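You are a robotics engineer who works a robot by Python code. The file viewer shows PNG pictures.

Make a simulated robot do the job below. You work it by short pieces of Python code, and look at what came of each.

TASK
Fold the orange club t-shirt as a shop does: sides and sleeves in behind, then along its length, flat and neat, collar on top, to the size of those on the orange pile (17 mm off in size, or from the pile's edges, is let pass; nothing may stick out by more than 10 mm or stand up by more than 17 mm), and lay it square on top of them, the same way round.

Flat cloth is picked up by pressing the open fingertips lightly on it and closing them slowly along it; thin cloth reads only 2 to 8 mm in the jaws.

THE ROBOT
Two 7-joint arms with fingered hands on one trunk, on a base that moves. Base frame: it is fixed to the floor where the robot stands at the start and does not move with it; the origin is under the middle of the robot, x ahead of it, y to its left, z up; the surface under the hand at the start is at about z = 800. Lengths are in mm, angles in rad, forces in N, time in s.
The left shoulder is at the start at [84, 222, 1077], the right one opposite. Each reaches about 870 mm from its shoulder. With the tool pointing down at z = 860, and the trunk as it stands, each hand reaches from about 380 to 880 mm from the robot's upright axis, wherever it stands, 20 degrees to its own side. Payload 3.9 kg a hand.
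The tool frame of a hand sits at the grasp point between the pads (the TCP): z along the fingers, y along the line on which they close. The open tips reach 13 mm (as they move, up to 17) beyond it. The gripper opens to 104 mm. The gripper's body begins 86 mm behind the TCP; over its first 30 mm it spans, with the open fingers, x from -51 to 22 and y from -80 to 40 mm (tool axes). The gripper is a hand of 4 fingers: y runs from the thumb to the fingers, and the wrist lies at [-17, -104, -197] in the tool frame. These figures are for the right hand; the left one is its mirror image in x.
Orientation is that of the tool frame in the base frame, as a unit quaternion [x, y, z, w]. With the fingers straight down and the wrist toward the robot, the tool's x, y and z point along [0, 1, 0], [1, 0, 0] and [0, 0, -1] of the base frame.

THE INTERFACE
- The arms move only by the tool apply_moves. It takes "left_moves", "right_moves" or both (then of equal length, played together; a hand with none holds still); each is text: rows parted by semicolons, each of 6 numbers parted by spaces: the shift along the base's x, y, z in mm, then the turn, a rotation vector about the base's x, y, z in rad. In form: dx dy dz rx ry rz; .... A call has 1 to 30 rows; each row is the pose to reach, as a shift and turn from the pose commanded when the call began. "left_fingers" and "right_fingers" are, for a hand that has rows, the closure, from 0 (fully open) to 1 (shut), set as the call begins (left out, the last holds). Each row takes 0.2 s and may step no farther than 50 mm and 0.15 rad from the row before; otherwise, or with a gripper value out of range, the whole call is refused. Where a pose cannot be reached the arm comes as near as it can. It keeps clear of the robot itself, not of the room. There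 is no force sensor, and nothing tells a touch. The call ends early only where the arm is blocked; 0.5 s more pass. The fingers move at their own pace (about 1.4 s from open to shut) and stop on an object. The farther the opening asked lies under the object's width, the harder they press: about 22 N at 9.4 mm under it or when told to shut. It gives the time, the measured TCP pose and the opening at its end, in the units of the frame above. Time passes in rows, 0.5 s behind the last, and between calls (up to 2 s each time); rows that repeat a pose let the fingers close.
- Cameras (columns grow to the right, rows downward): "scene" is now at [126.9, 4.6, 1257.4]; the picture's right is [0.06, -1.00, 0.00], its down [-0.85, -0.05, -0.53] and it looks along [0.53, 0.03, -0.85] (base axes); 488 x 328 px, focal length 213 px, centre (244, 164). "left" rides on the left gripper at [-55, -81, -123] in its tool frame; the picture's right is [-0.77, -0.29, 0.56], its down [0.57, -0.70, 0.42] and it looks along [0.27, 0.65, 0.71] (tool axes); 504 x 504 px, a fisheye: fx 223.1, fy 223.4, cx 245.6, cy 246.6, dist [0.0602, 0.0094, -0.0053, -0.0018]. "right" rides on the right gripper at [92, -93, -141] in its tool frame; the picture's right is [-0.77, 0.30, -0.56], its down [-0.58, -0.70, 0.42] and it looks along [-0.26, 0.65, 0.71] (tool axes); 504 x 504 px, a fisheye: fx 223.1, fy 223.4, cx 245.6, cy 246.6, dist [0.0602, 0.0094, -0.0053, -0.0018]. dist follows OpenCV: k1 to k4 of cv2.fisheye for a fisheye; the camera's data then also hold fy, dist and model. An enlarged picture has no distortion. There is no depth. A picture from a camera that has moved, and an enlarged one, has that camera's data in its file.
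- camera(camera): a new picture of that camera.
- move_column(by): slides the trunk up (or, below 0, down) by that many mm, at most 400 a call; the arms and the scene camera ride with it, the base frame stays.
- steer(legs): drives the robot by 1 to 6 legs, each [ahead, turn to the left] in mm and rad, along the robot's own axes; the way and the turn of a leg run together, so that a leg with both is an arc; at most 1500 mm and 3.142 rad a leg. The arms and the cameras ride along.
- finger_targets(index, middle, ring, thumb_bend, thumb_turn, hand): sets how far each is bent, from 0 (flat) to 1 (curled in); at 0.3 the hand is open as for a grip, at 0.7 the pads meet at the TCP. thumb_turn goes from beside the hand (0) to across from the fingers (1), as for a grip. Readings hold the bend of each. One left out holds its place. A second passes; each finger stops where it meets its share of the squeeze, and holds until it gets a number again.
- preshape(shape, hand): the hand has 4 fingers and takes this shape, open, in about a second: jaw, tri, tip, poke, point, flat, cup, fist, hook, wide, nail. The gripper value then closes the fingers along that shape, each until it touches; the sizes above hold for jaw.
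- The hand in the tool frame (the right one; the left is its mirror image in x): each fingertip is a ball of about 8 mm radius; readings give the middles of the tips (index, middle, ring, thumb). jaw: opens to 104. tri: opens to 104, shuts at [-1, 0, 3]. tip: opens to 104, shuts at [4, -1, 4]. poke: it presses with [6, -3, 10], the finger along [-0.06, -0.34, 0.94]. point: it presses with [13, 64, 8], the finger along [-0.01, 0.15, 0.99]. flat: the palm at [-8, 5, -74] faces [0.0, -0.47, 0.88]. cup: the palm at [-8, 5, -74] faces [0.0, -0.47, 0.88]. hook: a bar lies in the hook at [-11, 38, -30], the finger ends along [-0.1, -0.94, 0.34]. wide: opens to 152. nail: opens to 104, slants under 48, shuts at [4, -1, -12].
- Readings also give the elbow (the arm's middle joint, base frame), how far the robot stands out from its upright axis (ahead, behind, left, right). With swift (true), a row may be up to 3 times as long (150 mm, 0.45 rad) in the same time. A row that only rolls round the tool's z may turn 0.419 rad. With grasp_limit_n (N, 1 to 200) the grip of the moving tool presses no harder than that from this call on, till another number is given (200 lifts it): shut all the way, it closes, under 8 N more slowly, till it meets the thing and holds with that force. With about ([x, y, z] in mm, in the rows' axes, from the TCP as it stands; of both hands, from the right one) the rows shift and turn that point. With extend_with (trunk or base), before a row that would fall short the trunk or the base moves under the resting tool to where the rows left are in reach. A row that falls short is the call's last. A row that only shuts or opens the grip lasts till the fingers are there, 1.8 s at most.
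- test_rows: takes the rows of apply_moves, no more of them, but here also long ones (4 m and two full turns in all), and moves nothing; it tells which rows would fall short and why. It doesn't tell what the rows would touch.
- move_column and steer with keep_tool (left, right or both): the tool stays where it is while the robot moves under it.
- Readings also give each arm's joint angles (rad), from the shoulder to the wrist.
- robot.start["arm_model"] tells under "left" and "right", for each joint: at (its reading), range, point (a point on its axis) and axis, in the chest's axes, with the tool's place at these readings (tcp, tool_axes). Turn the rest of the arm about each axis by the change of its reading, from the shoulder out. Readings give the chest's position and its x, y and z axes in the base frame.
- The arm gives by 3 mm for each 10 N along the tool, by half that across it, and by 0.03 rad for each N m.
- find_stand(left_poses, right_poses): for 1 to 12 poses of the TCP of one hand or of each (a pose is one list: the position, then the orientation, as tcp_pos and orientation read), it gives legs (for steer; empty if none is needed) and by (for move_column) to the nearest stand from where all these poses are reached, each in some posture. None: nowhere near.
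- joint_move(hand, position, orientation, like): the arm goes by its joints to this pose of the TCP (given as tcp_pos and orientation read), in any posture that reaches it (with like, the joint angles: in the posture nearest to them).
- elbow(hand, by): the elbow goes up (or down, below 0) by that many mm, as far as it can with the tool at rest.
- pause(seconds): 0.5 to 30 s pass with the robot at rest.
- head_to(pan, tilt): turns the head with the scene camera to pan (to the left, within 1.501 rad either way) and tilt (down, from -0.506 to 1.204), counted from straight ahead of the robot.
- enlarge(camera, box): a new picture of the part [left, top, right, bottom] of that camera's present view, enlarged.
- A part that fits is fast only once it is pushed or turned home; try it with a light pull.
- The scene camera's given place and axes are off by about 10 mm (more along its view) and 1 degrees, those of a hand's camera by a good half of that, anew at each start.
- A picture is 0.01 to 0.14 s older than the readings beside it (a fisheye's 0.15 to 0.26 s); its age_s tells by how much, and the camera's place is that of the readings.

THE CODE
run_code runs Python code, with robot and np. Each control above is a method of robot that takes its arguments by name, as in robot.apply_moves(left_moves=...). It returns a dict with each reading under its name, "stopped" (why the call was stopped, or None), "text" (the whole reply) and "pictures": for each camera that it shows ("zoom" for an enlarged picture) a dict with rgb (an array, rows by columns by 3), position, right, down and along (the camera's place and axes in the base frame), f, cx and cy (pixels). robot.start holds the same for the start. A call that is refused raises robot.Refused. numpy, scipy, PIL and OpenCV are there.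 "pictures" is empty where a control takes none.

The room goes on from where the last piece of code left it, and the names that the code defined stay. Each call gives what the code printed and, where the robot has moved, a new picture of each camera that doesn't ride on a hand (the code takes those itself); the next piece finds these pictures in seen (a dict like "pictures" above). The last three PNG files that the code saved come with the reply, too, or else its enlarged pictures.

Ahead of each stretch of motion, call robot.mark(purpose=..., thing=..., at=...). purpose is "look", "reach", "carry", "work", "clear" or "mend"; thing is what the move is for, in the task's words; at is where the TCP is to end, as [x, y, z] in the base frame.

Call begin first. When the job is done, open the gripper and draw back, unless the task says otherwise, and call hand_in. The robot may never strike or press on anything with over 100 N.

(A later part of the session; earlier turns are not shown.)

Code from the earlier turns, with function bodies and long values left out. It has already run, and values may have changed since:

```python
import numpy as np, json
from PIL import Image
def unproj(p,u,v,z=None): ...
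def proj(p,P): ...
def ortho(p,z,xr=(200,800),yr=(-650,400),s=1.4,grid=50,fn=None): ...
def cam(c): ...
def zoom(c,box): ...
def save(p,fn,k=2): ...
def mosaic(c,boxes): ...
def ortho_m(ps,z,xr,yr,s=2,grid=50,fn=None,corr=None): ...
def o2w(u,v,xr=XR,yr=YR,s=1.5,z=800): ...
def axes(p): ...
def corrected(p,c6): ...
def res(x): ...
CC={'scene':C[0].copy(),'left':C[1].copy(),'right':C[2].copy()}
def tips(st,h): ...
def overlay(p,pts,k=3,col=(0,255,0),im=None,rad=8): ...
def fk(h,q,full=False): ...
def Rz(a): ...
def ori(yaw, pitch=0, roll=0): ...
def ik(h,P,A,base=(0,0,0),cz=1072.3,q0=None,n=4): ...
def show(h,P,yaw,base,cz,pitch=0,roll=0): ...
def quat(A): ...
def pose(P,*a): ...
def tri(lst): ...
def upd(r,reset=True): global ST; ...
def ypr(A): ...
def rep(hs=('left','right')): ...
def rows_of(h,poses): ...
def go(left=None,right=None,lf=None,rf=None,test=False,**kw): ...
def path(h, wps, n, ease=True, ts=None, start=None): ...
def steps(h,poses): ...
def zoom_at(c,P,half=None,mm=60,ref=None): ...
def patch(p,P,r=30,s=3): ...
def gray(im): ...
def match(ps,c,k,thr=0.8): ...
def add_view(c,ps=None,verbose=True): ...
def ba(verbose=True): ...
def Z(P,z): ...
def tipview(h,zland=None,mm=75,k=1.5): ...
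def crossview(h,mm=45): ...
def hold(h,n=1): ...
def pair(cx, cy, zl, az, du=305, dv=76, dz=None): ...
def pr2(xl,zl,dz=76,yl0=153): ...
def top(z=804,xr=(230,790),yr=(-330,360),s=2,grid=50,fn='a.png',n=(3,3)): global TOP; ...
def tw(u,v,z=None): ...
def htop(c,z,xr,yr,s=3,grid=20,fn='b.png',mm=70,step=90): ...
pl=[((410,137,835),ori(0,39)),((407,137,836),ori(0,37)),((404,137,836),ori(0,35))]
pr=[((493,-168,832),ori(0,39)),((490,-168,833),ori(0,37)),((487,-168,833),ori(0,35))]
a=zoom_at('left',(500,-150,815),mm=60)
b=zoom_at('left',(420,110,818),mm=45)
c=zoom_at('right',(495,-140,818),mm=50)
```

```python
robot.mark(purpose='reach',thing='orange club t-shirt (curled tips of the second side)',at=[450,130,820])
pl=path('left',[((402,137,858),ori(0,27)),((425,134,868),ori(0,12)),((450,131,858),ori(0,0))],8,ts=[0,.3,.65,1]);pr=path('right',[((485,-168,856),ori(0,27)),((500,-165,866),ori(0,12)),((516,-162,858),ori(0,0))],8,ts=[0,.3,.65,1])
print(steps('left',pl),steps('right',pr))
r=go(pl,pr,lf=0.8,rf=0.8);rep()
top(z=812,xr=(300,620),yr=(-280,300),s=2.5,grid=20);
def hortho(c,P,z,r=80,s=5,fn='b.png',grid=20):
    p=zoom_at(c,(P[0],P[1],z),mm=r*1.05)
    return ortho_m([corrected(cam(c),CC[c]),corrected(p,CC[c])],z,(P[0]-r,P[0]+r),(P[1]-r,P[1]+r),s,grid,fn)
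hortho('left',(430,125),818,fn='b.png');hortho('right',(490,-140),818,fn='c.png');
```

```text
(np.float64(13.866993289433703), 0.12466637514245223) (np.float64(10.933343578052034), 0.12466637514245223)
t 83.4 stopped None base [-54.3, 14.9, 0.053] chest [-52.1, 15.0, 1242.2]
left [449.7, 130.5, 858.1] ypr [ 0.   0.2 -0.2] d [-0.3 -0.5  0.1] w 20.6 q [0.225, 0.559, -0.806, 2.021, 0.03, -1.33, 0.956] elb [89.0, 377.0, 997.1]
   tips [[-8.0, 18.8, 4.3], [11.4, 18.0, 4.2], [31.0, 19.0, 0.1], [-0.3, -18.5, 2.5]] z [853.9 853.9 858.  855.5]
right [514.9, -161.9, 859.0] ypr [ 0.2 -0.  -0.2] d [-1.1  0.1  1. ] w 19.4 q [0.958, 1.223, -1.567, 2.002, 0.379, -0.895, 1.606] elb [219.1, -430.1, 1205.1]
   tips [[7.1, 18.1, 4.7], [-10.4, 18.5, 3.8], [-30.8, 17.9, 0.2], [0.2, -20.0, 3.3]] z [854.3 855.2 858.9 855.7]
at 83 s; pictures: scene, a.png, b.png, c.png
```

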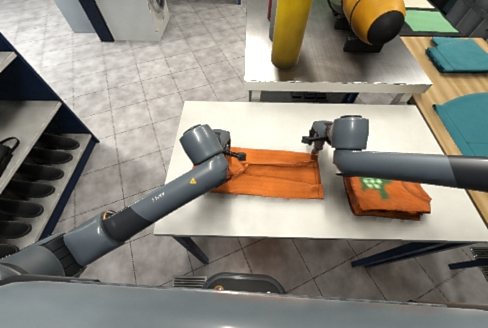

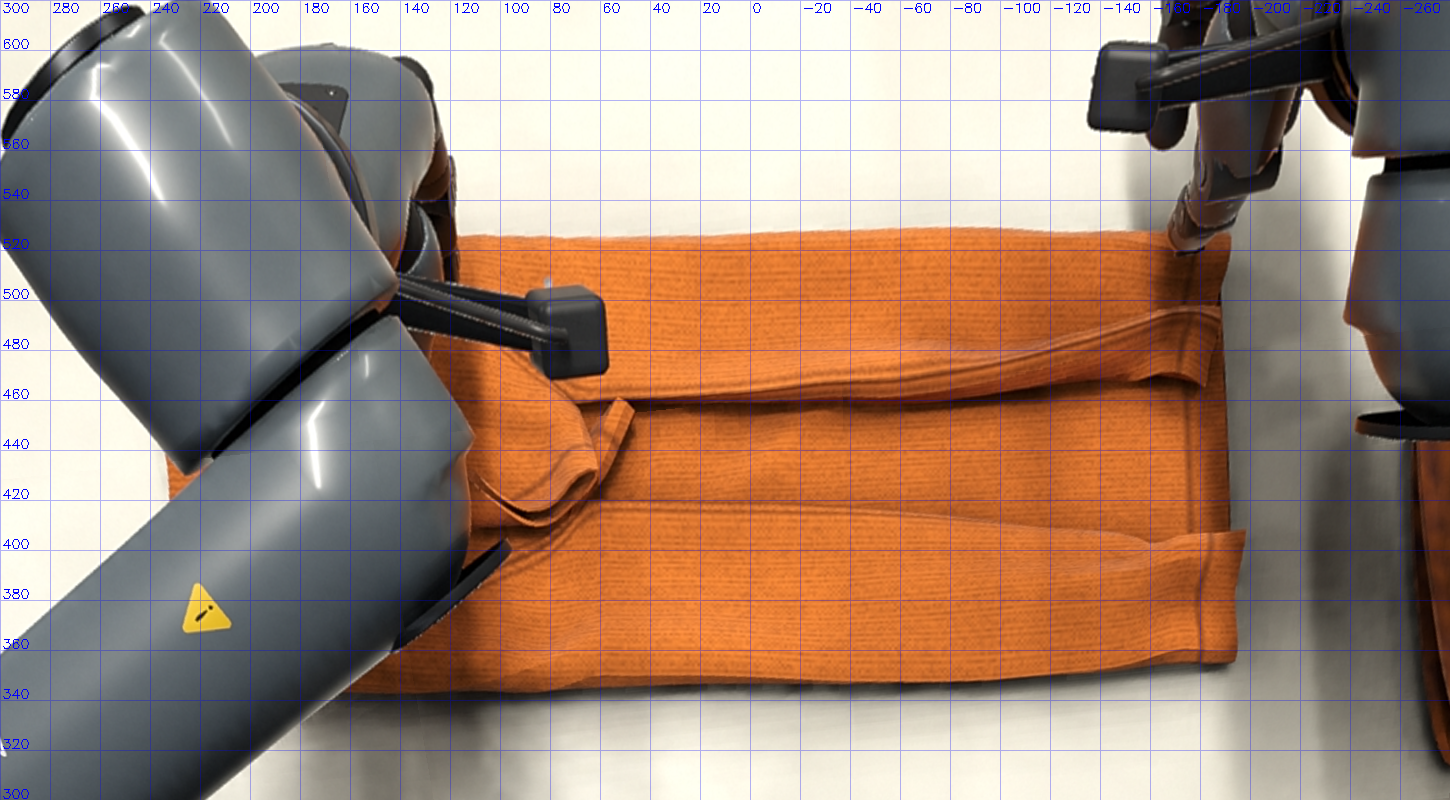

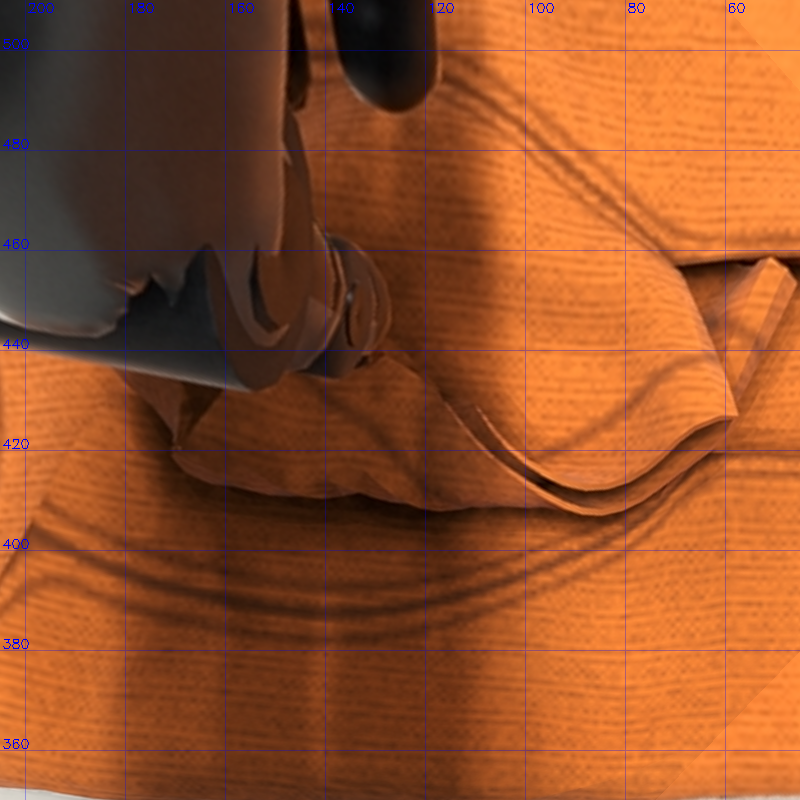

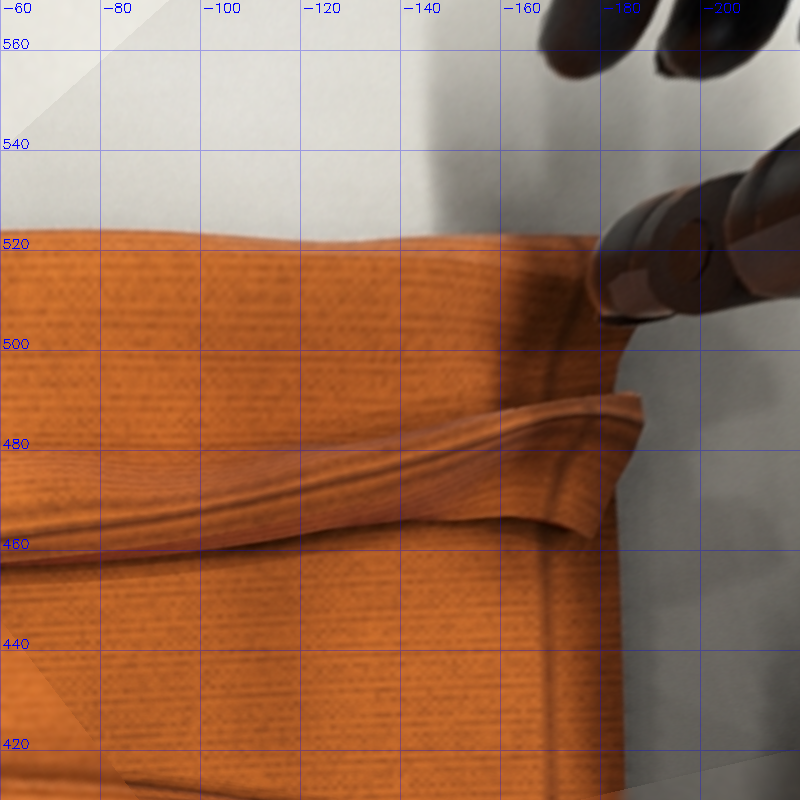

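```python
robot.mark(purpose='work',thing='orange club t-shirt (unroll the curled tips)',at=[430,142,818])
pl=path('left',[((462,142,842),ori(0,-3)),((462,142,817.5),ori(0,-3))],5,ts=[0,.45,1]);pr=path('right',[((509,-164,842),ori(0,-3)),((509,-164,815.3),ori(0,-3))],5,ts=[0,.45,1])
r=go(pl,pr,lf=0.97,rf=0.97);rep()
pl=[((462-d,142,817.5),ori(0,p)) for d,p in((7,-2.5),(14,-2),(19,-1.7))];pr=[((509-d,-164,815.3),ori(0,p)) for d,p in((6,-2.5),(12,-2),(16,-1.7))]
r=go(pl,pr,lf=0.6,rf=0.66);rep()
top(z=812,xr=(300,620),yr=(-280,300),s=2.5,grid=20);
Image.fromarray(np.hstack([tipview('left',None,mm=80),tipview('right',None,mm=80)])).save('b.png')
```

```text
t 84.9 stopped None base [-54.3, 14.9, 0.053] chest [-52.7, 15.1, 1241.5]
left [461.7, 141.9, 818.4] ypr [-0.2 -2.9 -0. ] d [-0.3 -0.1  0.9] w 2.9 q [0.241, 0.543, -0.801, 1.89, 0.082, -1.257, 0.927] elb [93.9, 373.0, 996.0]
   tips [[-7.8, 7.2, 3.1], [10.4, 8.9, 3.3], [29.7, 4.0, 0.0], [-0.1, -4.5, 0.6]] z [814.9 814.7 818.2 818. ]
right [508.4, -163.5, 817.4] ypr [ 0.2 -3.   0.1] d [-0.6  0.5  2.1] w 4.3 q [0.937, 1.161, -1.611, 1.909, 0.384, -0.845, 1.611] elb [224.9, -421.0, 1188.0]
   tips [[8.2, 8.8, 3.9], [-11.0, 9.2, 3.3], [-30.9, 10.5, 0.1], [-0.1, -10.0, 2.9]] z [813.1 813.6 816.7 815. ]
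t 86.1 stopped None base [-54.3, 14.9, 0.053] chest [-52.8, 14.9, 1241.1]
left [442.1, 142.2, 819.3] ypr [-0.2 -1.6 -0. ] d [-0.9  0.2  1.8] w 48.7 q [0.19, 0.578, -0.824, 1.958, 0.03, -1.251, 0.963] elb [77.8, 381.9, 996.0]
   tips [[-9.4, 33.4, 4.1], [10.8, 33.2, 4.9], [32.1, 29.5, 1.9], [-0.2, -32.4, 2.0]] z [814.3 813.5 816.6 818.2]
right [491.4, -163.7, 816.5] ypr [ 0.2 -1.7  0.2] d [-1.6  0.3  1.2] w 39.4 q [0.892, 1.192, -1.602, 1.965, 0.295, -0.862, 1.662] elb [215.2, -429.1, 1186.1]
   tips [[9.5, 28.8, 3.5], [-10.7, 31.7, 4.2], [-31.6, 26.0, -0.5], [0.4, -21.1, 1.6]] z [812.2 811.3 816.1 815.5]
at 88 s; pictures: scene, a.png, b.png
```

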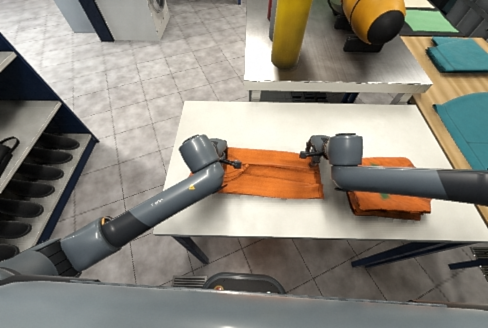

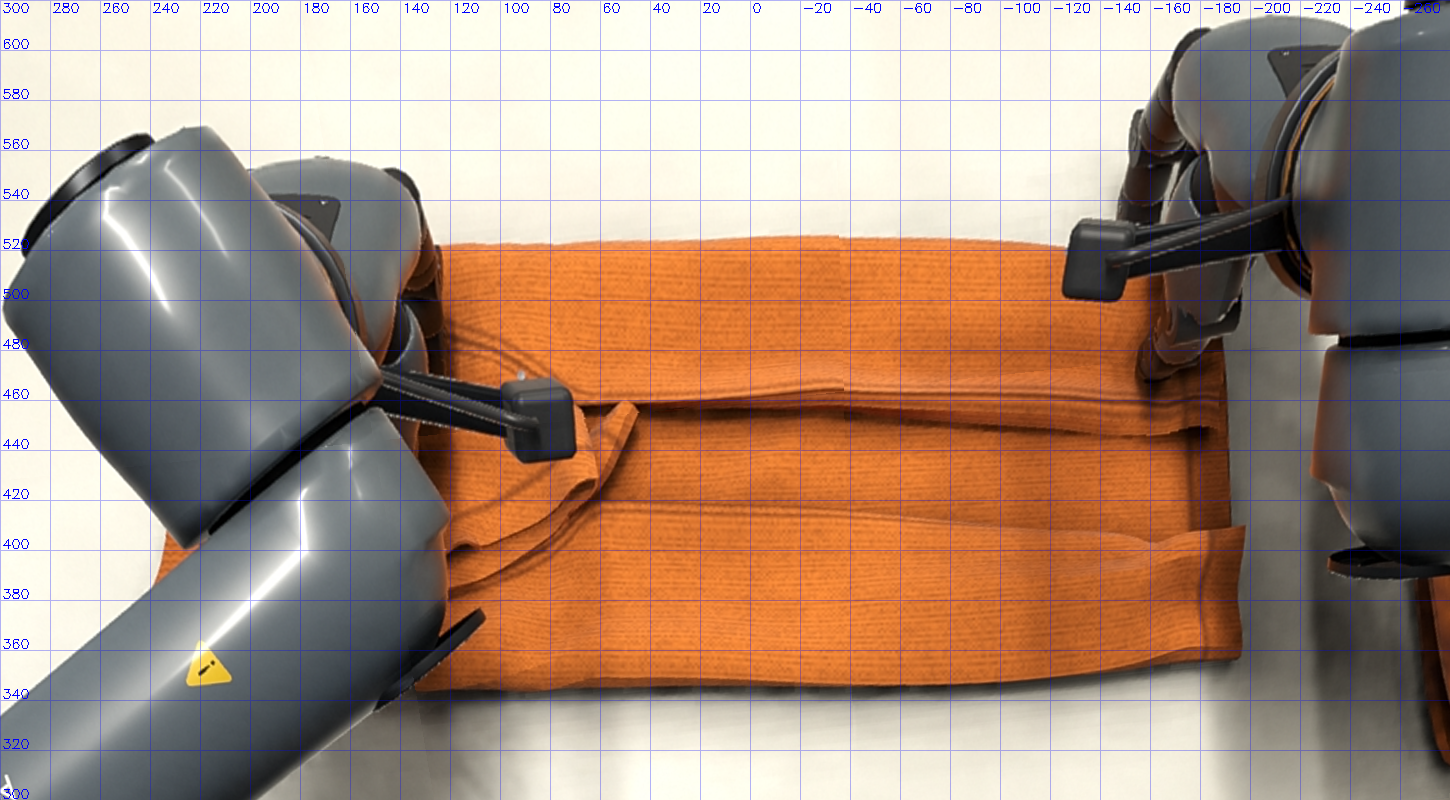

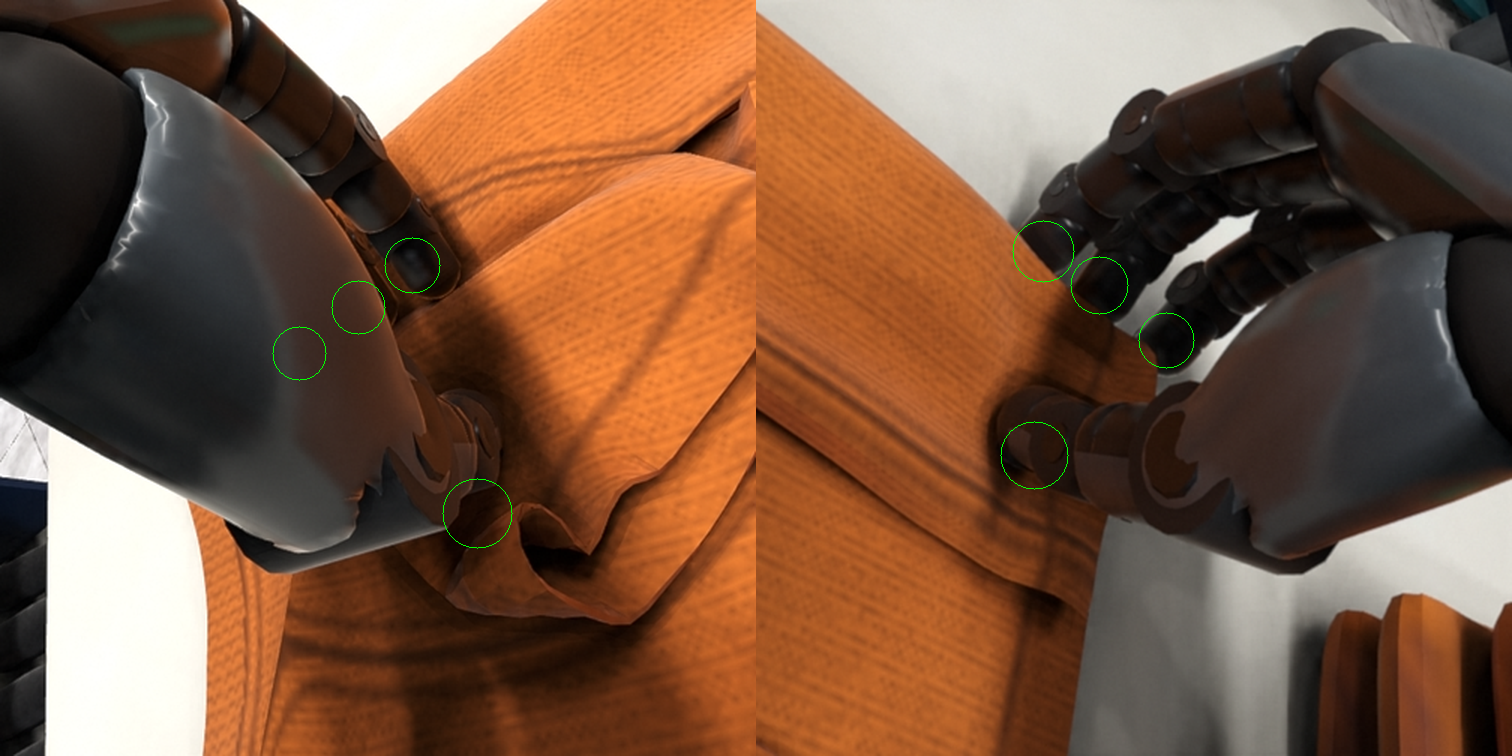

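```python
pl=[((443-d,142,817.7),ori(0,p)) for d,p in((5,-1.5),(11,-1.3),(17,-1.1),(19,-1))]
pr=[((493,-164,z),ori(0,-1)) for z in (822,835,850,860)]
r=go(pl,pr,lf=0.2);rep()
r=go(path('left',[((424,146,862),ori(0,0))],3),None);rep(['left'])
top(z=812,xr=(300,620),yr=(-280,300),s=2.5,grid=20);
save(cam('left'),'l.png');save(cam('right'),'r.png')
```

```text
t 88.8 stopped None base [-54.3, 14.9, 0.053] chest [-52.2, 14.9, 1241.1]
left [424.0, 142.2, 818.1] ypr [-0.2 -1.  -0. ] d [0.  0.2 0.4] w 85.3 q [0.136, 0.595, -0.836, 2.009, -0.021, -1.246, 0.981] elb [61.0, 386.0, 995.1]
   tips [[-11.2, 54.9, 3.4], [11.5, 56.6, 2.5], [33.8, 49.3, 1.2], [0.9, -50.4, 3.6]] z [813.8 814.6 816.1 815.4]
right [491.7, -163.4, 861.0] ypr [ 0.3 -1.1  0.3] d [-1.3  0.6  1. ] w 35.4 q [0.941, 1.274, -1.566, 2.08, 0.375, -0.911, 1.614] elb [207.9, -439.0, 1210.1]
   tips [[8.2, 25.3, 4.0], [-11.1, 26.0, 4.0], [-31.9, 24.8, 0.5], [0.1, -26.6, 3.0]] z [856.5 856.4 859.8 858.5]
t 89.9 stopped None base [-54.2, 14.9, 0.053] chest [-52.0, 14.8, 1241.0]
left [424.0, 146.1, 862.3] ypr [ 0.  -0.3  0. ] d [0.  0.1 0.3] w 81.8 q [0.15, 0.614, -0.787, 2.124, 0.024, -1.351, 0.949] elb [65.9, 392.2, 999.0]
   tips [[-11.0, 48.7, 3.9], [11.5, 49.4, 3.9], [33.8, 49.3, 1.2], [-0.6, -50.2, 3.3]] z [858.1 858.1 860.8 859.3]
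at 90 s; pictures: scene, a.png, l.png, r.png
```

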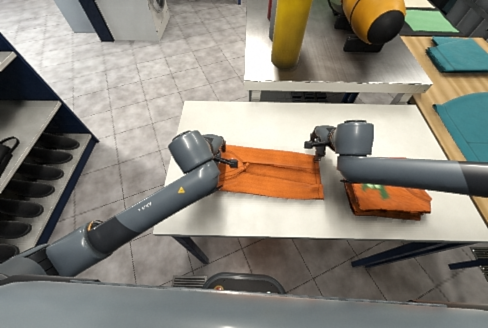

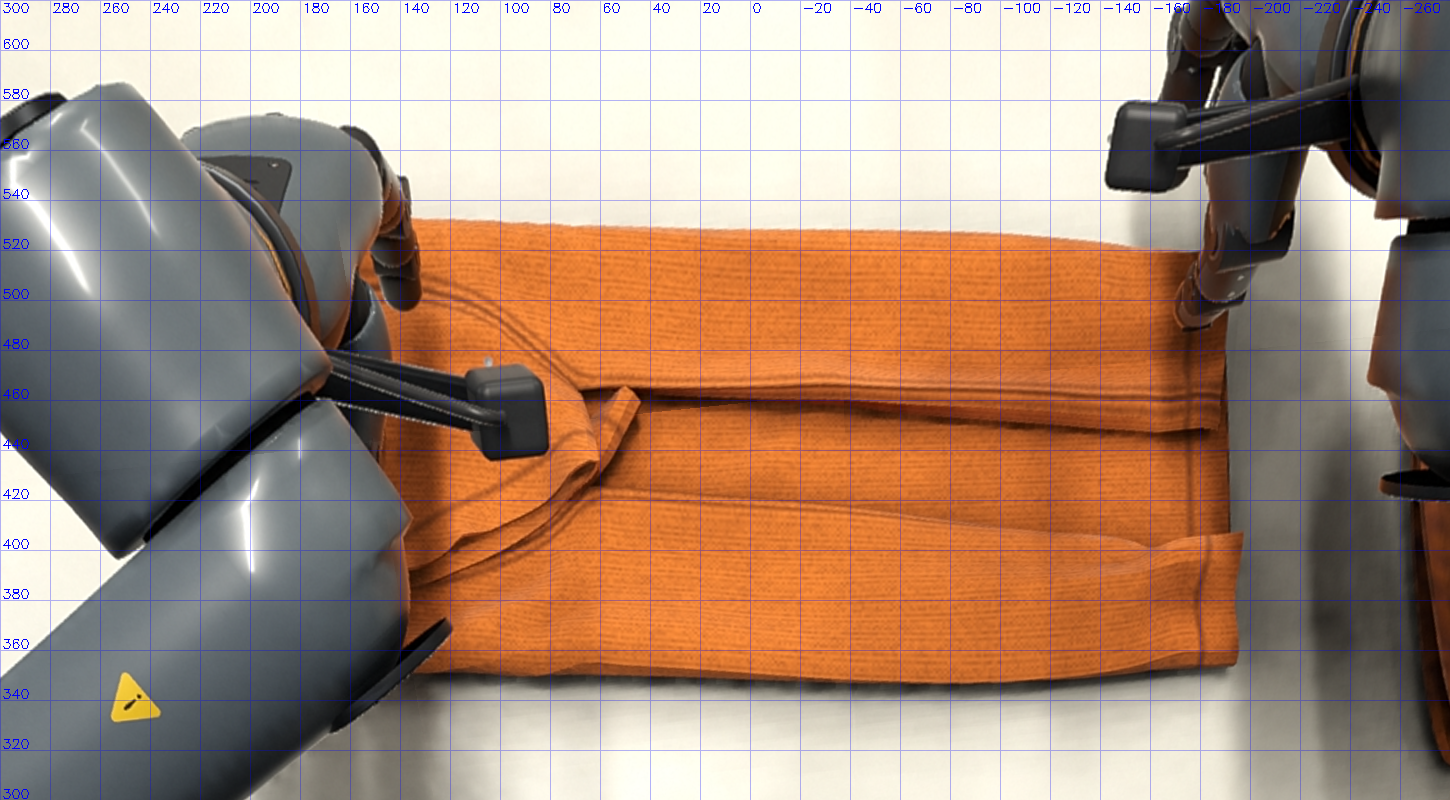

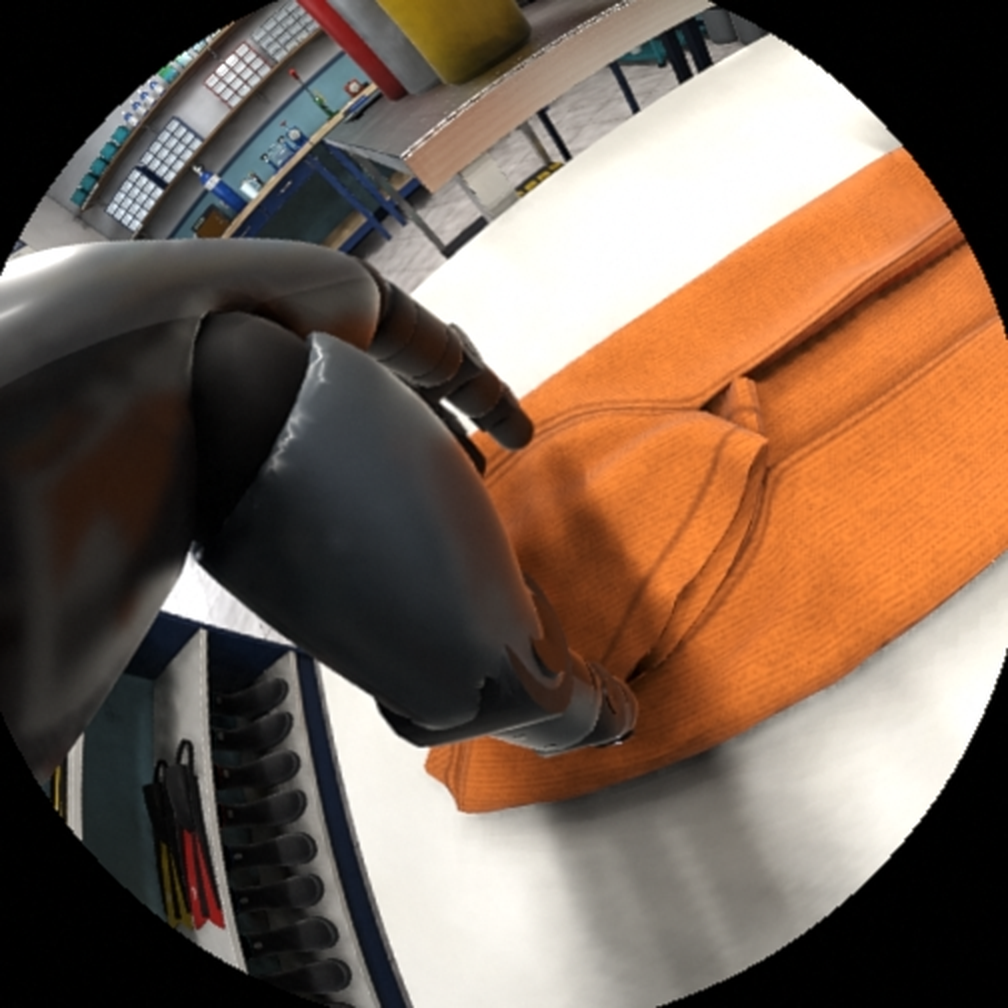

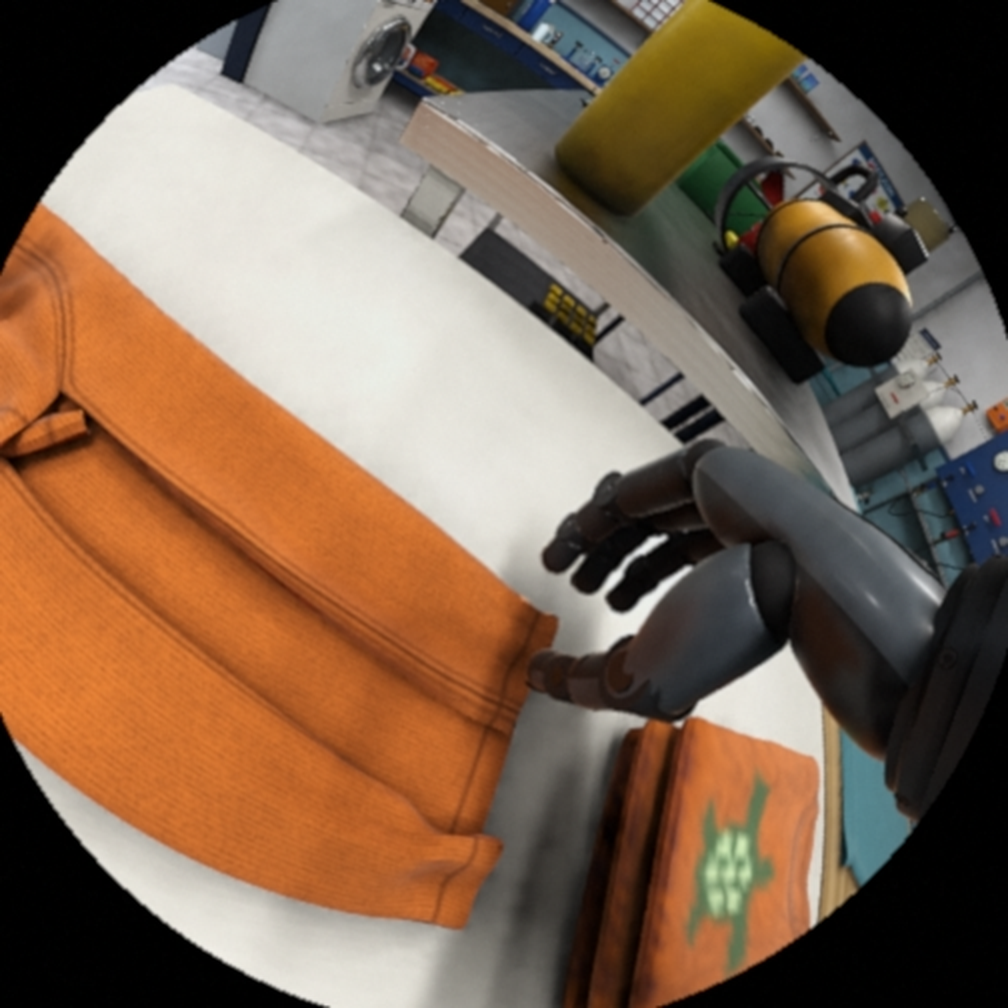

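```python
LX,RX=495,378
pl=path('left',[((470,30,885),ori(-45)),((LX,-135,870),ori(-85)),((LX,-156,845),ori(-90))],15,ts=[0,.45,.85,1])
pr=path('right',[((420,-175,880),ori(42)),((RX,-165,868),ori(85)),((RX,-163,845),ori(90))],15,ts=[0,.45,.85,1])
print(steps('left',pl),steps('right',pr))
fl=[((LX,-156,815),ori(-90)),((LX,-110,880),ori(-90,8)),((LX,30,960),ori(-90,22)),((LX,150,885),ori(-90,35)),((LX,192,840),ori(-90,38))]
fr=[((RX,-163,815),ori(90)),((RX,-115,880),ori(90,-4)),((RX,30,960),ori(90,-14)),((RX,150,885),ori(90,-22)),((RX,192,840),ori(90,-25))]
t=go(pl+fl,pr+fr,test=True)
```

```text
(np.float64(38.989111809223644), 0.13851819460272488) (np.float64(15.553559790794939), 0.14890705919792915)
every row is in reach
left fingertips at the last pose, as now bent (base frame): [[484.0, 151.0, 867.0], [506.0, 150.0, 868.0], [529.0, 153.0, 870.0], [495.0, 230.0, 807.0]]
right fingertips at the last pose, as now bent (base frame): [[368.0, 213.0, 827.0], [388.0, 214.0, 826.0], [409.0, 215.0, 830.0], [377.0, 167.0, 849.0]]
at 90 s; pictures: scene
```

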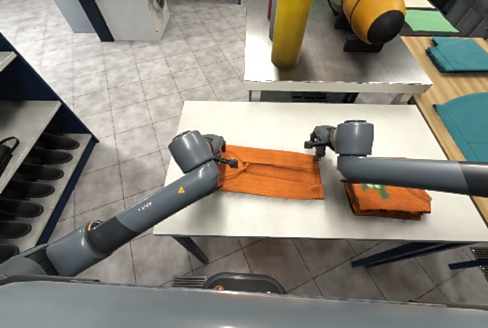

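```python
robot.mark(purpose='reach',thing='orange club t-shirt (hem)',at=[LX,-156,815])
r=go(pl,pr,lf=0.66,rf=0.66);rep()
top(z=810,xr=(300,620),yr=(-280,300),s=2.5,grid=20)
Image.fromarray(np.hstack([tipview('left',808,mm=75),tipview('right',808,mm=75)])).save('b.png')
save(cam('right'),'r.png')
```

```text
t 93.6 stopped None base [-54.3, 14.9, 0.053] chest [-52.0, 14.7, 1240.8]
left [495.0, -155.9, 845.0] ypr [-90.   -0.2  -0.2] d [0.  0.1 0. ] w 35.4 q [1.011, 0.04, -1.03, 1.054, 1.269, -1.005, -0.667] elb [266.0, 195.1, 1094.9]
   tips [[-9.2, 24.7, 3.8], [11.0, 25.2, 4.4], [31.8, 26.4, 1.1], [0.2, -27.0, 2.8]] z [841.1 840.5 843.7 842.3]
right [377.4, -162.3, 845.9] ypr [89.8  0.2 -0.1] d [-0.6  0.7  0.9] w 35.4 q [1.367, 1.403, -1.918, 2.1, 2.149, -0.443, -1.15] elb [210.2, -438.0, 1290.1]
   tips [[8.2, 25.3, 4.0], [-11.1, 26.0, 4.0], [-31.9, 24.8, 0.5], [0.1, -26.6, 3.0]] z [842.  842.  845.6 842.8]
at 94 s; pictures: scene, a.png, b.png, r.png
```

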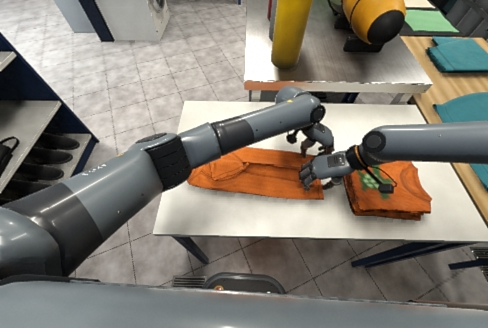

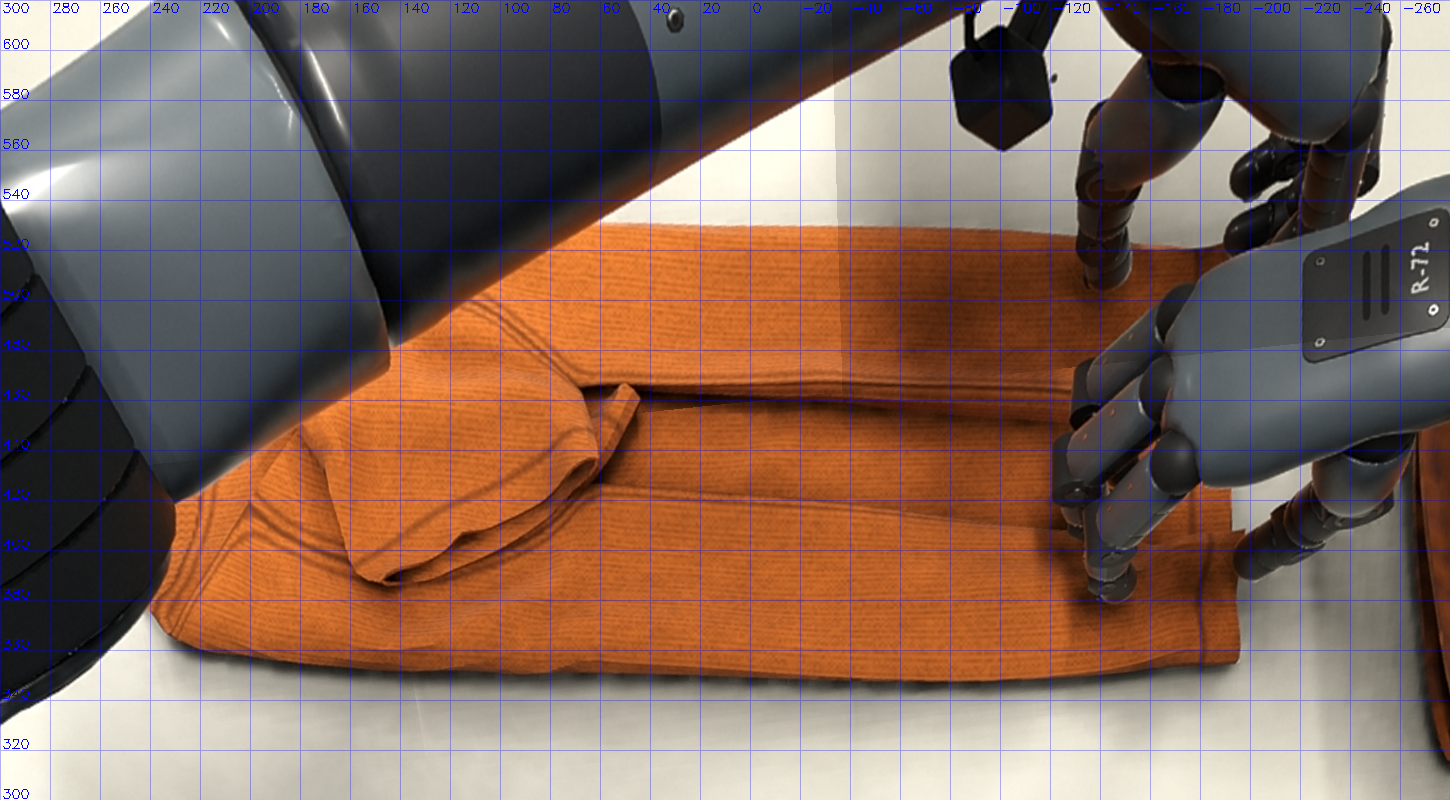

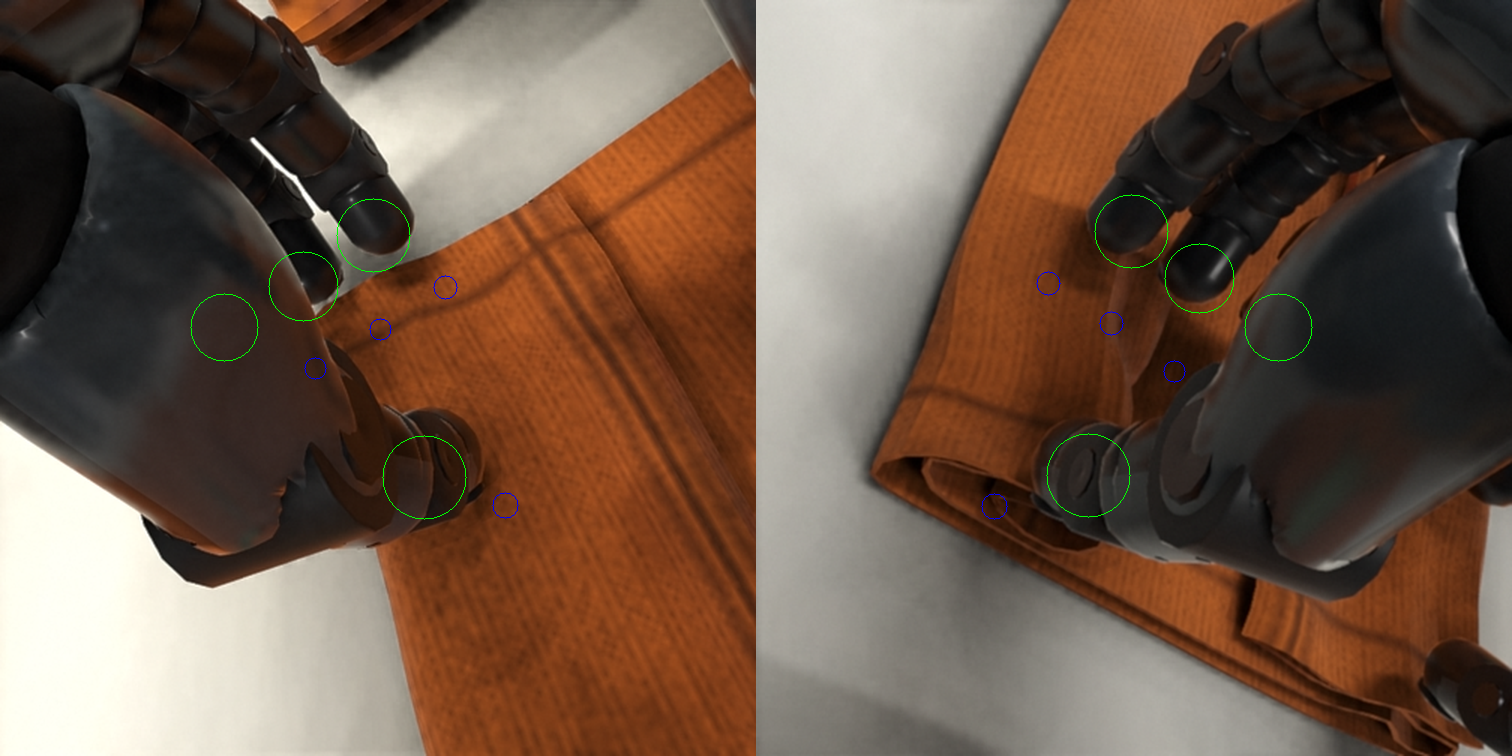

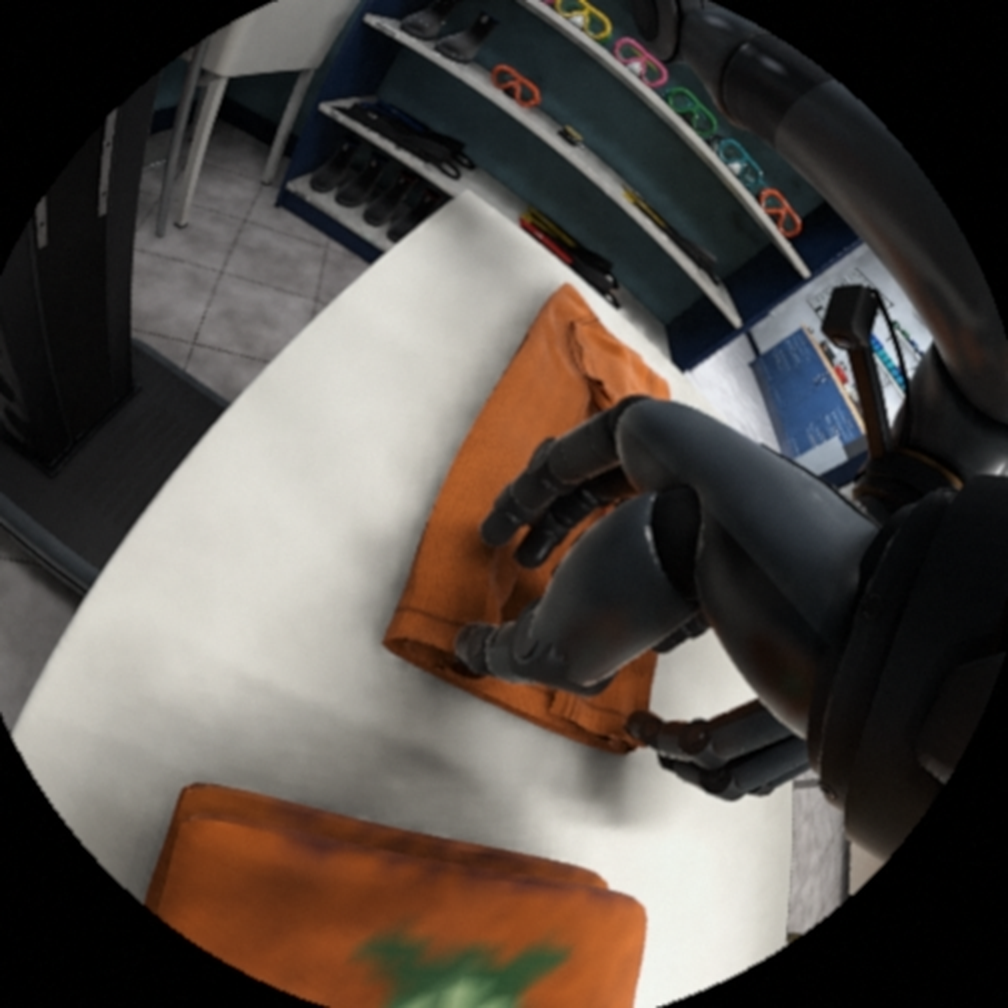

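```python
pl=path('left',[((LX,-156,824),ori(-90)),((LX,-156,814),ori(-90))],4,ts=[0,.55,1]);pr=path('right',[((RX,-159,824),ori(90)),((RX,-159,813.5),ori(90))],4,ts=[0,.55,1])
r=go(pl,pr);rep()
pl=[((LX,-156+d,814),ori(-90)) for d in(4,8,12,14,15)];pr=[((RX,-159+d,813.5),ori(90)) for d in(4,8,12,14,15)]
r=go(pl,pr,lf=1,rf=1,grasp_limit_n=7);rep()
Image.fromarray(np.hstack([tipview('left',None,mm=65),tipview('right',None,mm=65)])).save('b.png')
save(zoom_at('scene',(440,-140,815),mm=100),'c.png',2.5)
```

```text
t 94.9 stopped None base [-54.3, 14.9, 0.053] chest [-53.0, 15.5, 1242.3]
left [494.5, -156.3, 816.5] ypr [-90.  -0.   0.] d [-0.5 -0.3  2.5] w 35.7 q [0.997, -0.012, -1.038, 0.941, 1.281, -0.956, -0.745] elb [260.0, 182.2, 1091.1]
   tips [[-9.2, 24.7, 3.8], [11.0, 25.2, 4.4], [31.8, 26.4, 1.1], [0.6, -27.3, 3.2]] z [812.7 812.1 815.4 813.3]
right [377.7, -158.1, 817.1] ypr [89.8  0.1 -0.2] d [-0.3  0.9  3.6] w 36.0 q [1.312, 1.325, -1.927, 2.032, 2.154, -0.393, -1.185] elb [225.0, -428.8, 1274.1]
   tips [[8.2, 25.3, 4.0], [-10.2, 25.1, 4.3], [-31.9, 24.8, 0.5], [0.1, -26.6, 3.0]] z [813.1 812.9 816.8 814. ]
t 96.5 stopped None base [-54.3, 14.9, 0.053] chest [-53.4, 15.3, 1242.2]
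left [493.2, -142.2, 817.4] ypr [-90.  -0.   0.] d [-1.8 -1.2  3.4] w 0.0 q [0.967, 0.042, -1.035, 1.018, 1.271, -0.97, -0.731] elb [259.1, 199.0, 1085.0]
   tips [[-6.8, 7.5, 4.9], [10.8, 8.0, 4.0], [29.9, 3.9, 1.0], [0.4, -12.9, 3.8]] z [812.5 813.4 816.4 813.6]
right [378.1, -143.8, 817.6] ypr [89.8  0.  -0.5] d [0.1 0.2 4.1] w 2.9 q [1.346, 1.29, -1.96, 2.046, 2.11, -0.356, -1.114] elb [234.0, -422.0, 1275.2]
   tips [[6.7, 5.4, 4.4], [-11.3, 6.9, 4.2], [-30.0, 6.0, 0.1], [-1.1, -17.7, 2.4]] z [813.1 813.5 817.7 815.2]
at 97 s; pictures: scene, b.png, c.png
```

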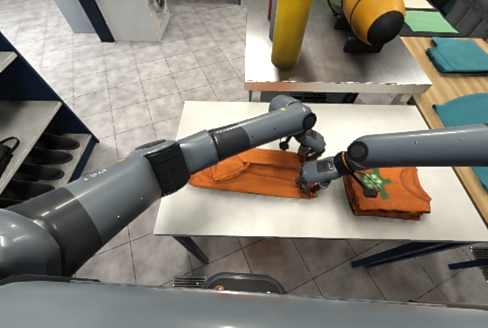

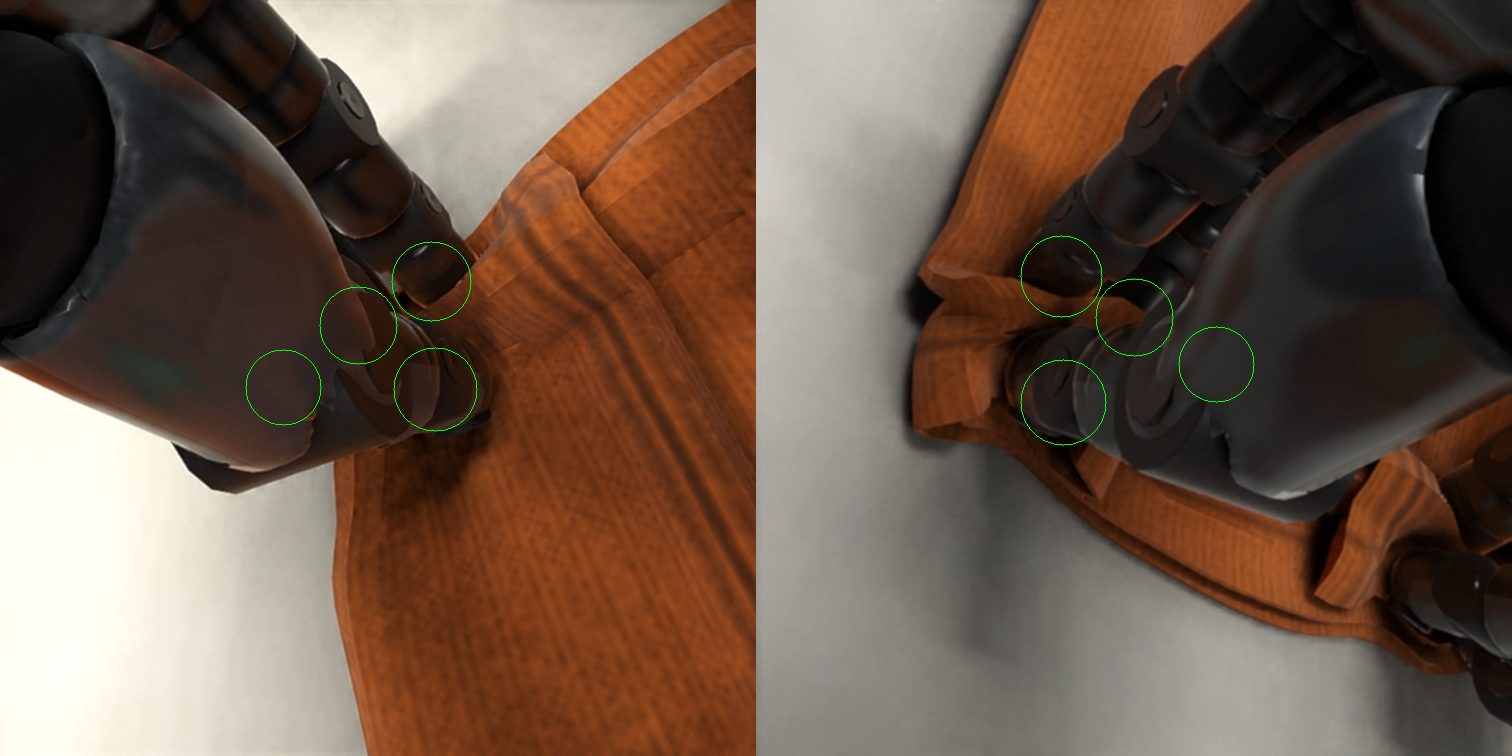

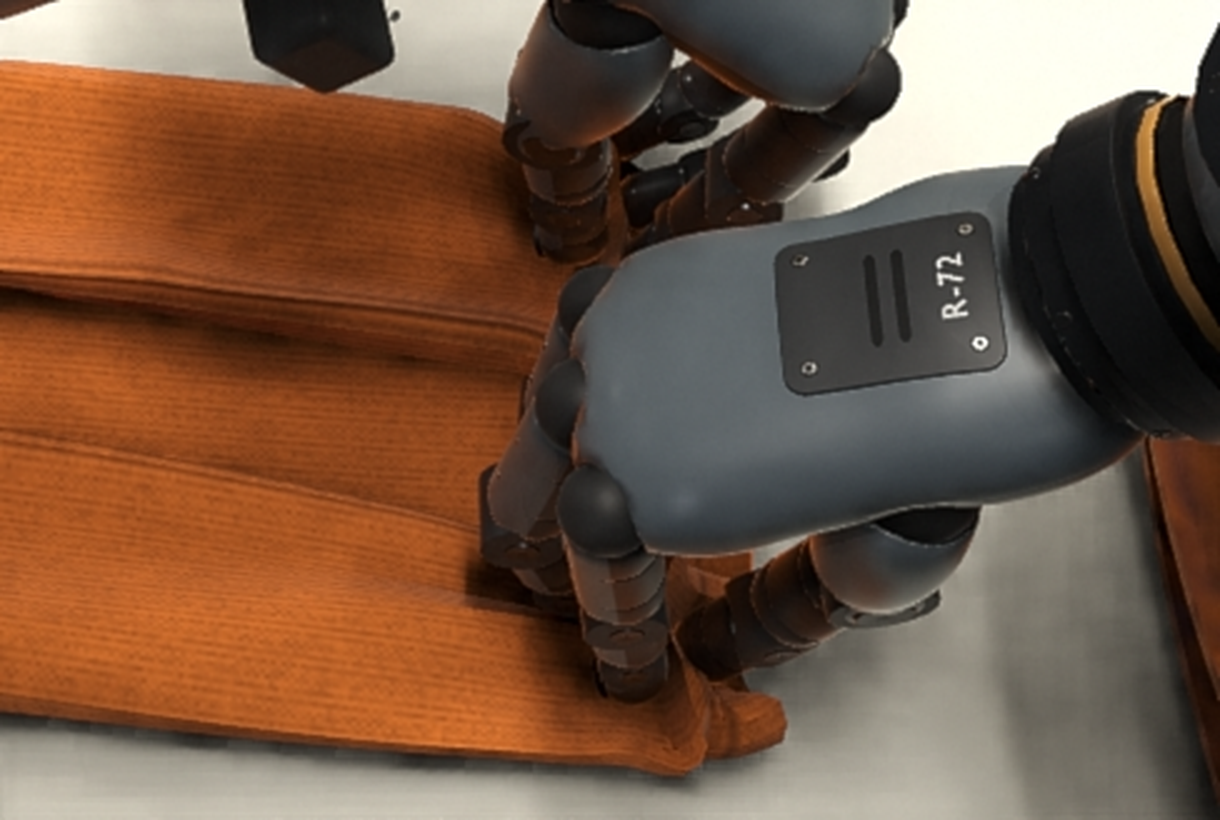

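```python
robot.mark(purpose='work',thing='orange club t-shirt (fold along its length)',at=[LX,192,840])
pl=hold('left')+path('left',[((LX,-125,850),ori(-90,4)),((LX,-85,895),ori(-90,10))],6,ts=[0,.42,1]);pr=hold('right')+path('right',[((RX,-127,850),ori(90,-2)),((RX,-87,895),ori(90,-6))],6,ts=[0,.42,1])
r=go(pl,pr,lf=1,rf=1,grasp_limit_n=14);rep()
Image.fromarray(np.hstack([tipview('left',None,mm=95),tipview('right',None,mm=95)])).save('b.png')
save(zoom_at('scene',(440,-40,850),mm=150),'c.png',2.5);save(cam('right'),'r.png')
```

```text
t 99.2 stopped None base [-54.3, 14.9, 0.053] chest [-51.8, 14.7, 1241.4]
left [495.0, -84.7, 895.2] ypr [-90.1   9.8  -0.1] d [0.  0.3 0.2] w 0.0 q [0.86, 0.335, -0.892, 1.438, 1.382, -1.04, -0.717] elb [252.1, 290.0, 1077.9]
   tips [[-6.9, 5.5, 4.6], [11.3, 5.7, 5.0], [28.7, 0.0, 0.1], [1.4, -10.2, 3.7]] z [891.6 891.2 895.  889.8]
right [376.9, -86.9, 895.3] ypr [90.  -6.1  0.1] d [-1.1  0.1  0.3] w 0.0 q [1.808, 1.175, -2.232, 2.236, 1.859, -0.304, -0.555] elb [258.9, -374.9, 1356.0]
   tips [[7.4, 1.9, 4.1], [-11.4, 3.6, 3.6], [-29.3, -0.3, 0.2], [-1.1, -14.0, 2.0]] z [891.  891.3 895.1 894.8]
at 99 s; pictures: scene, b.png, c.png, r.png
```

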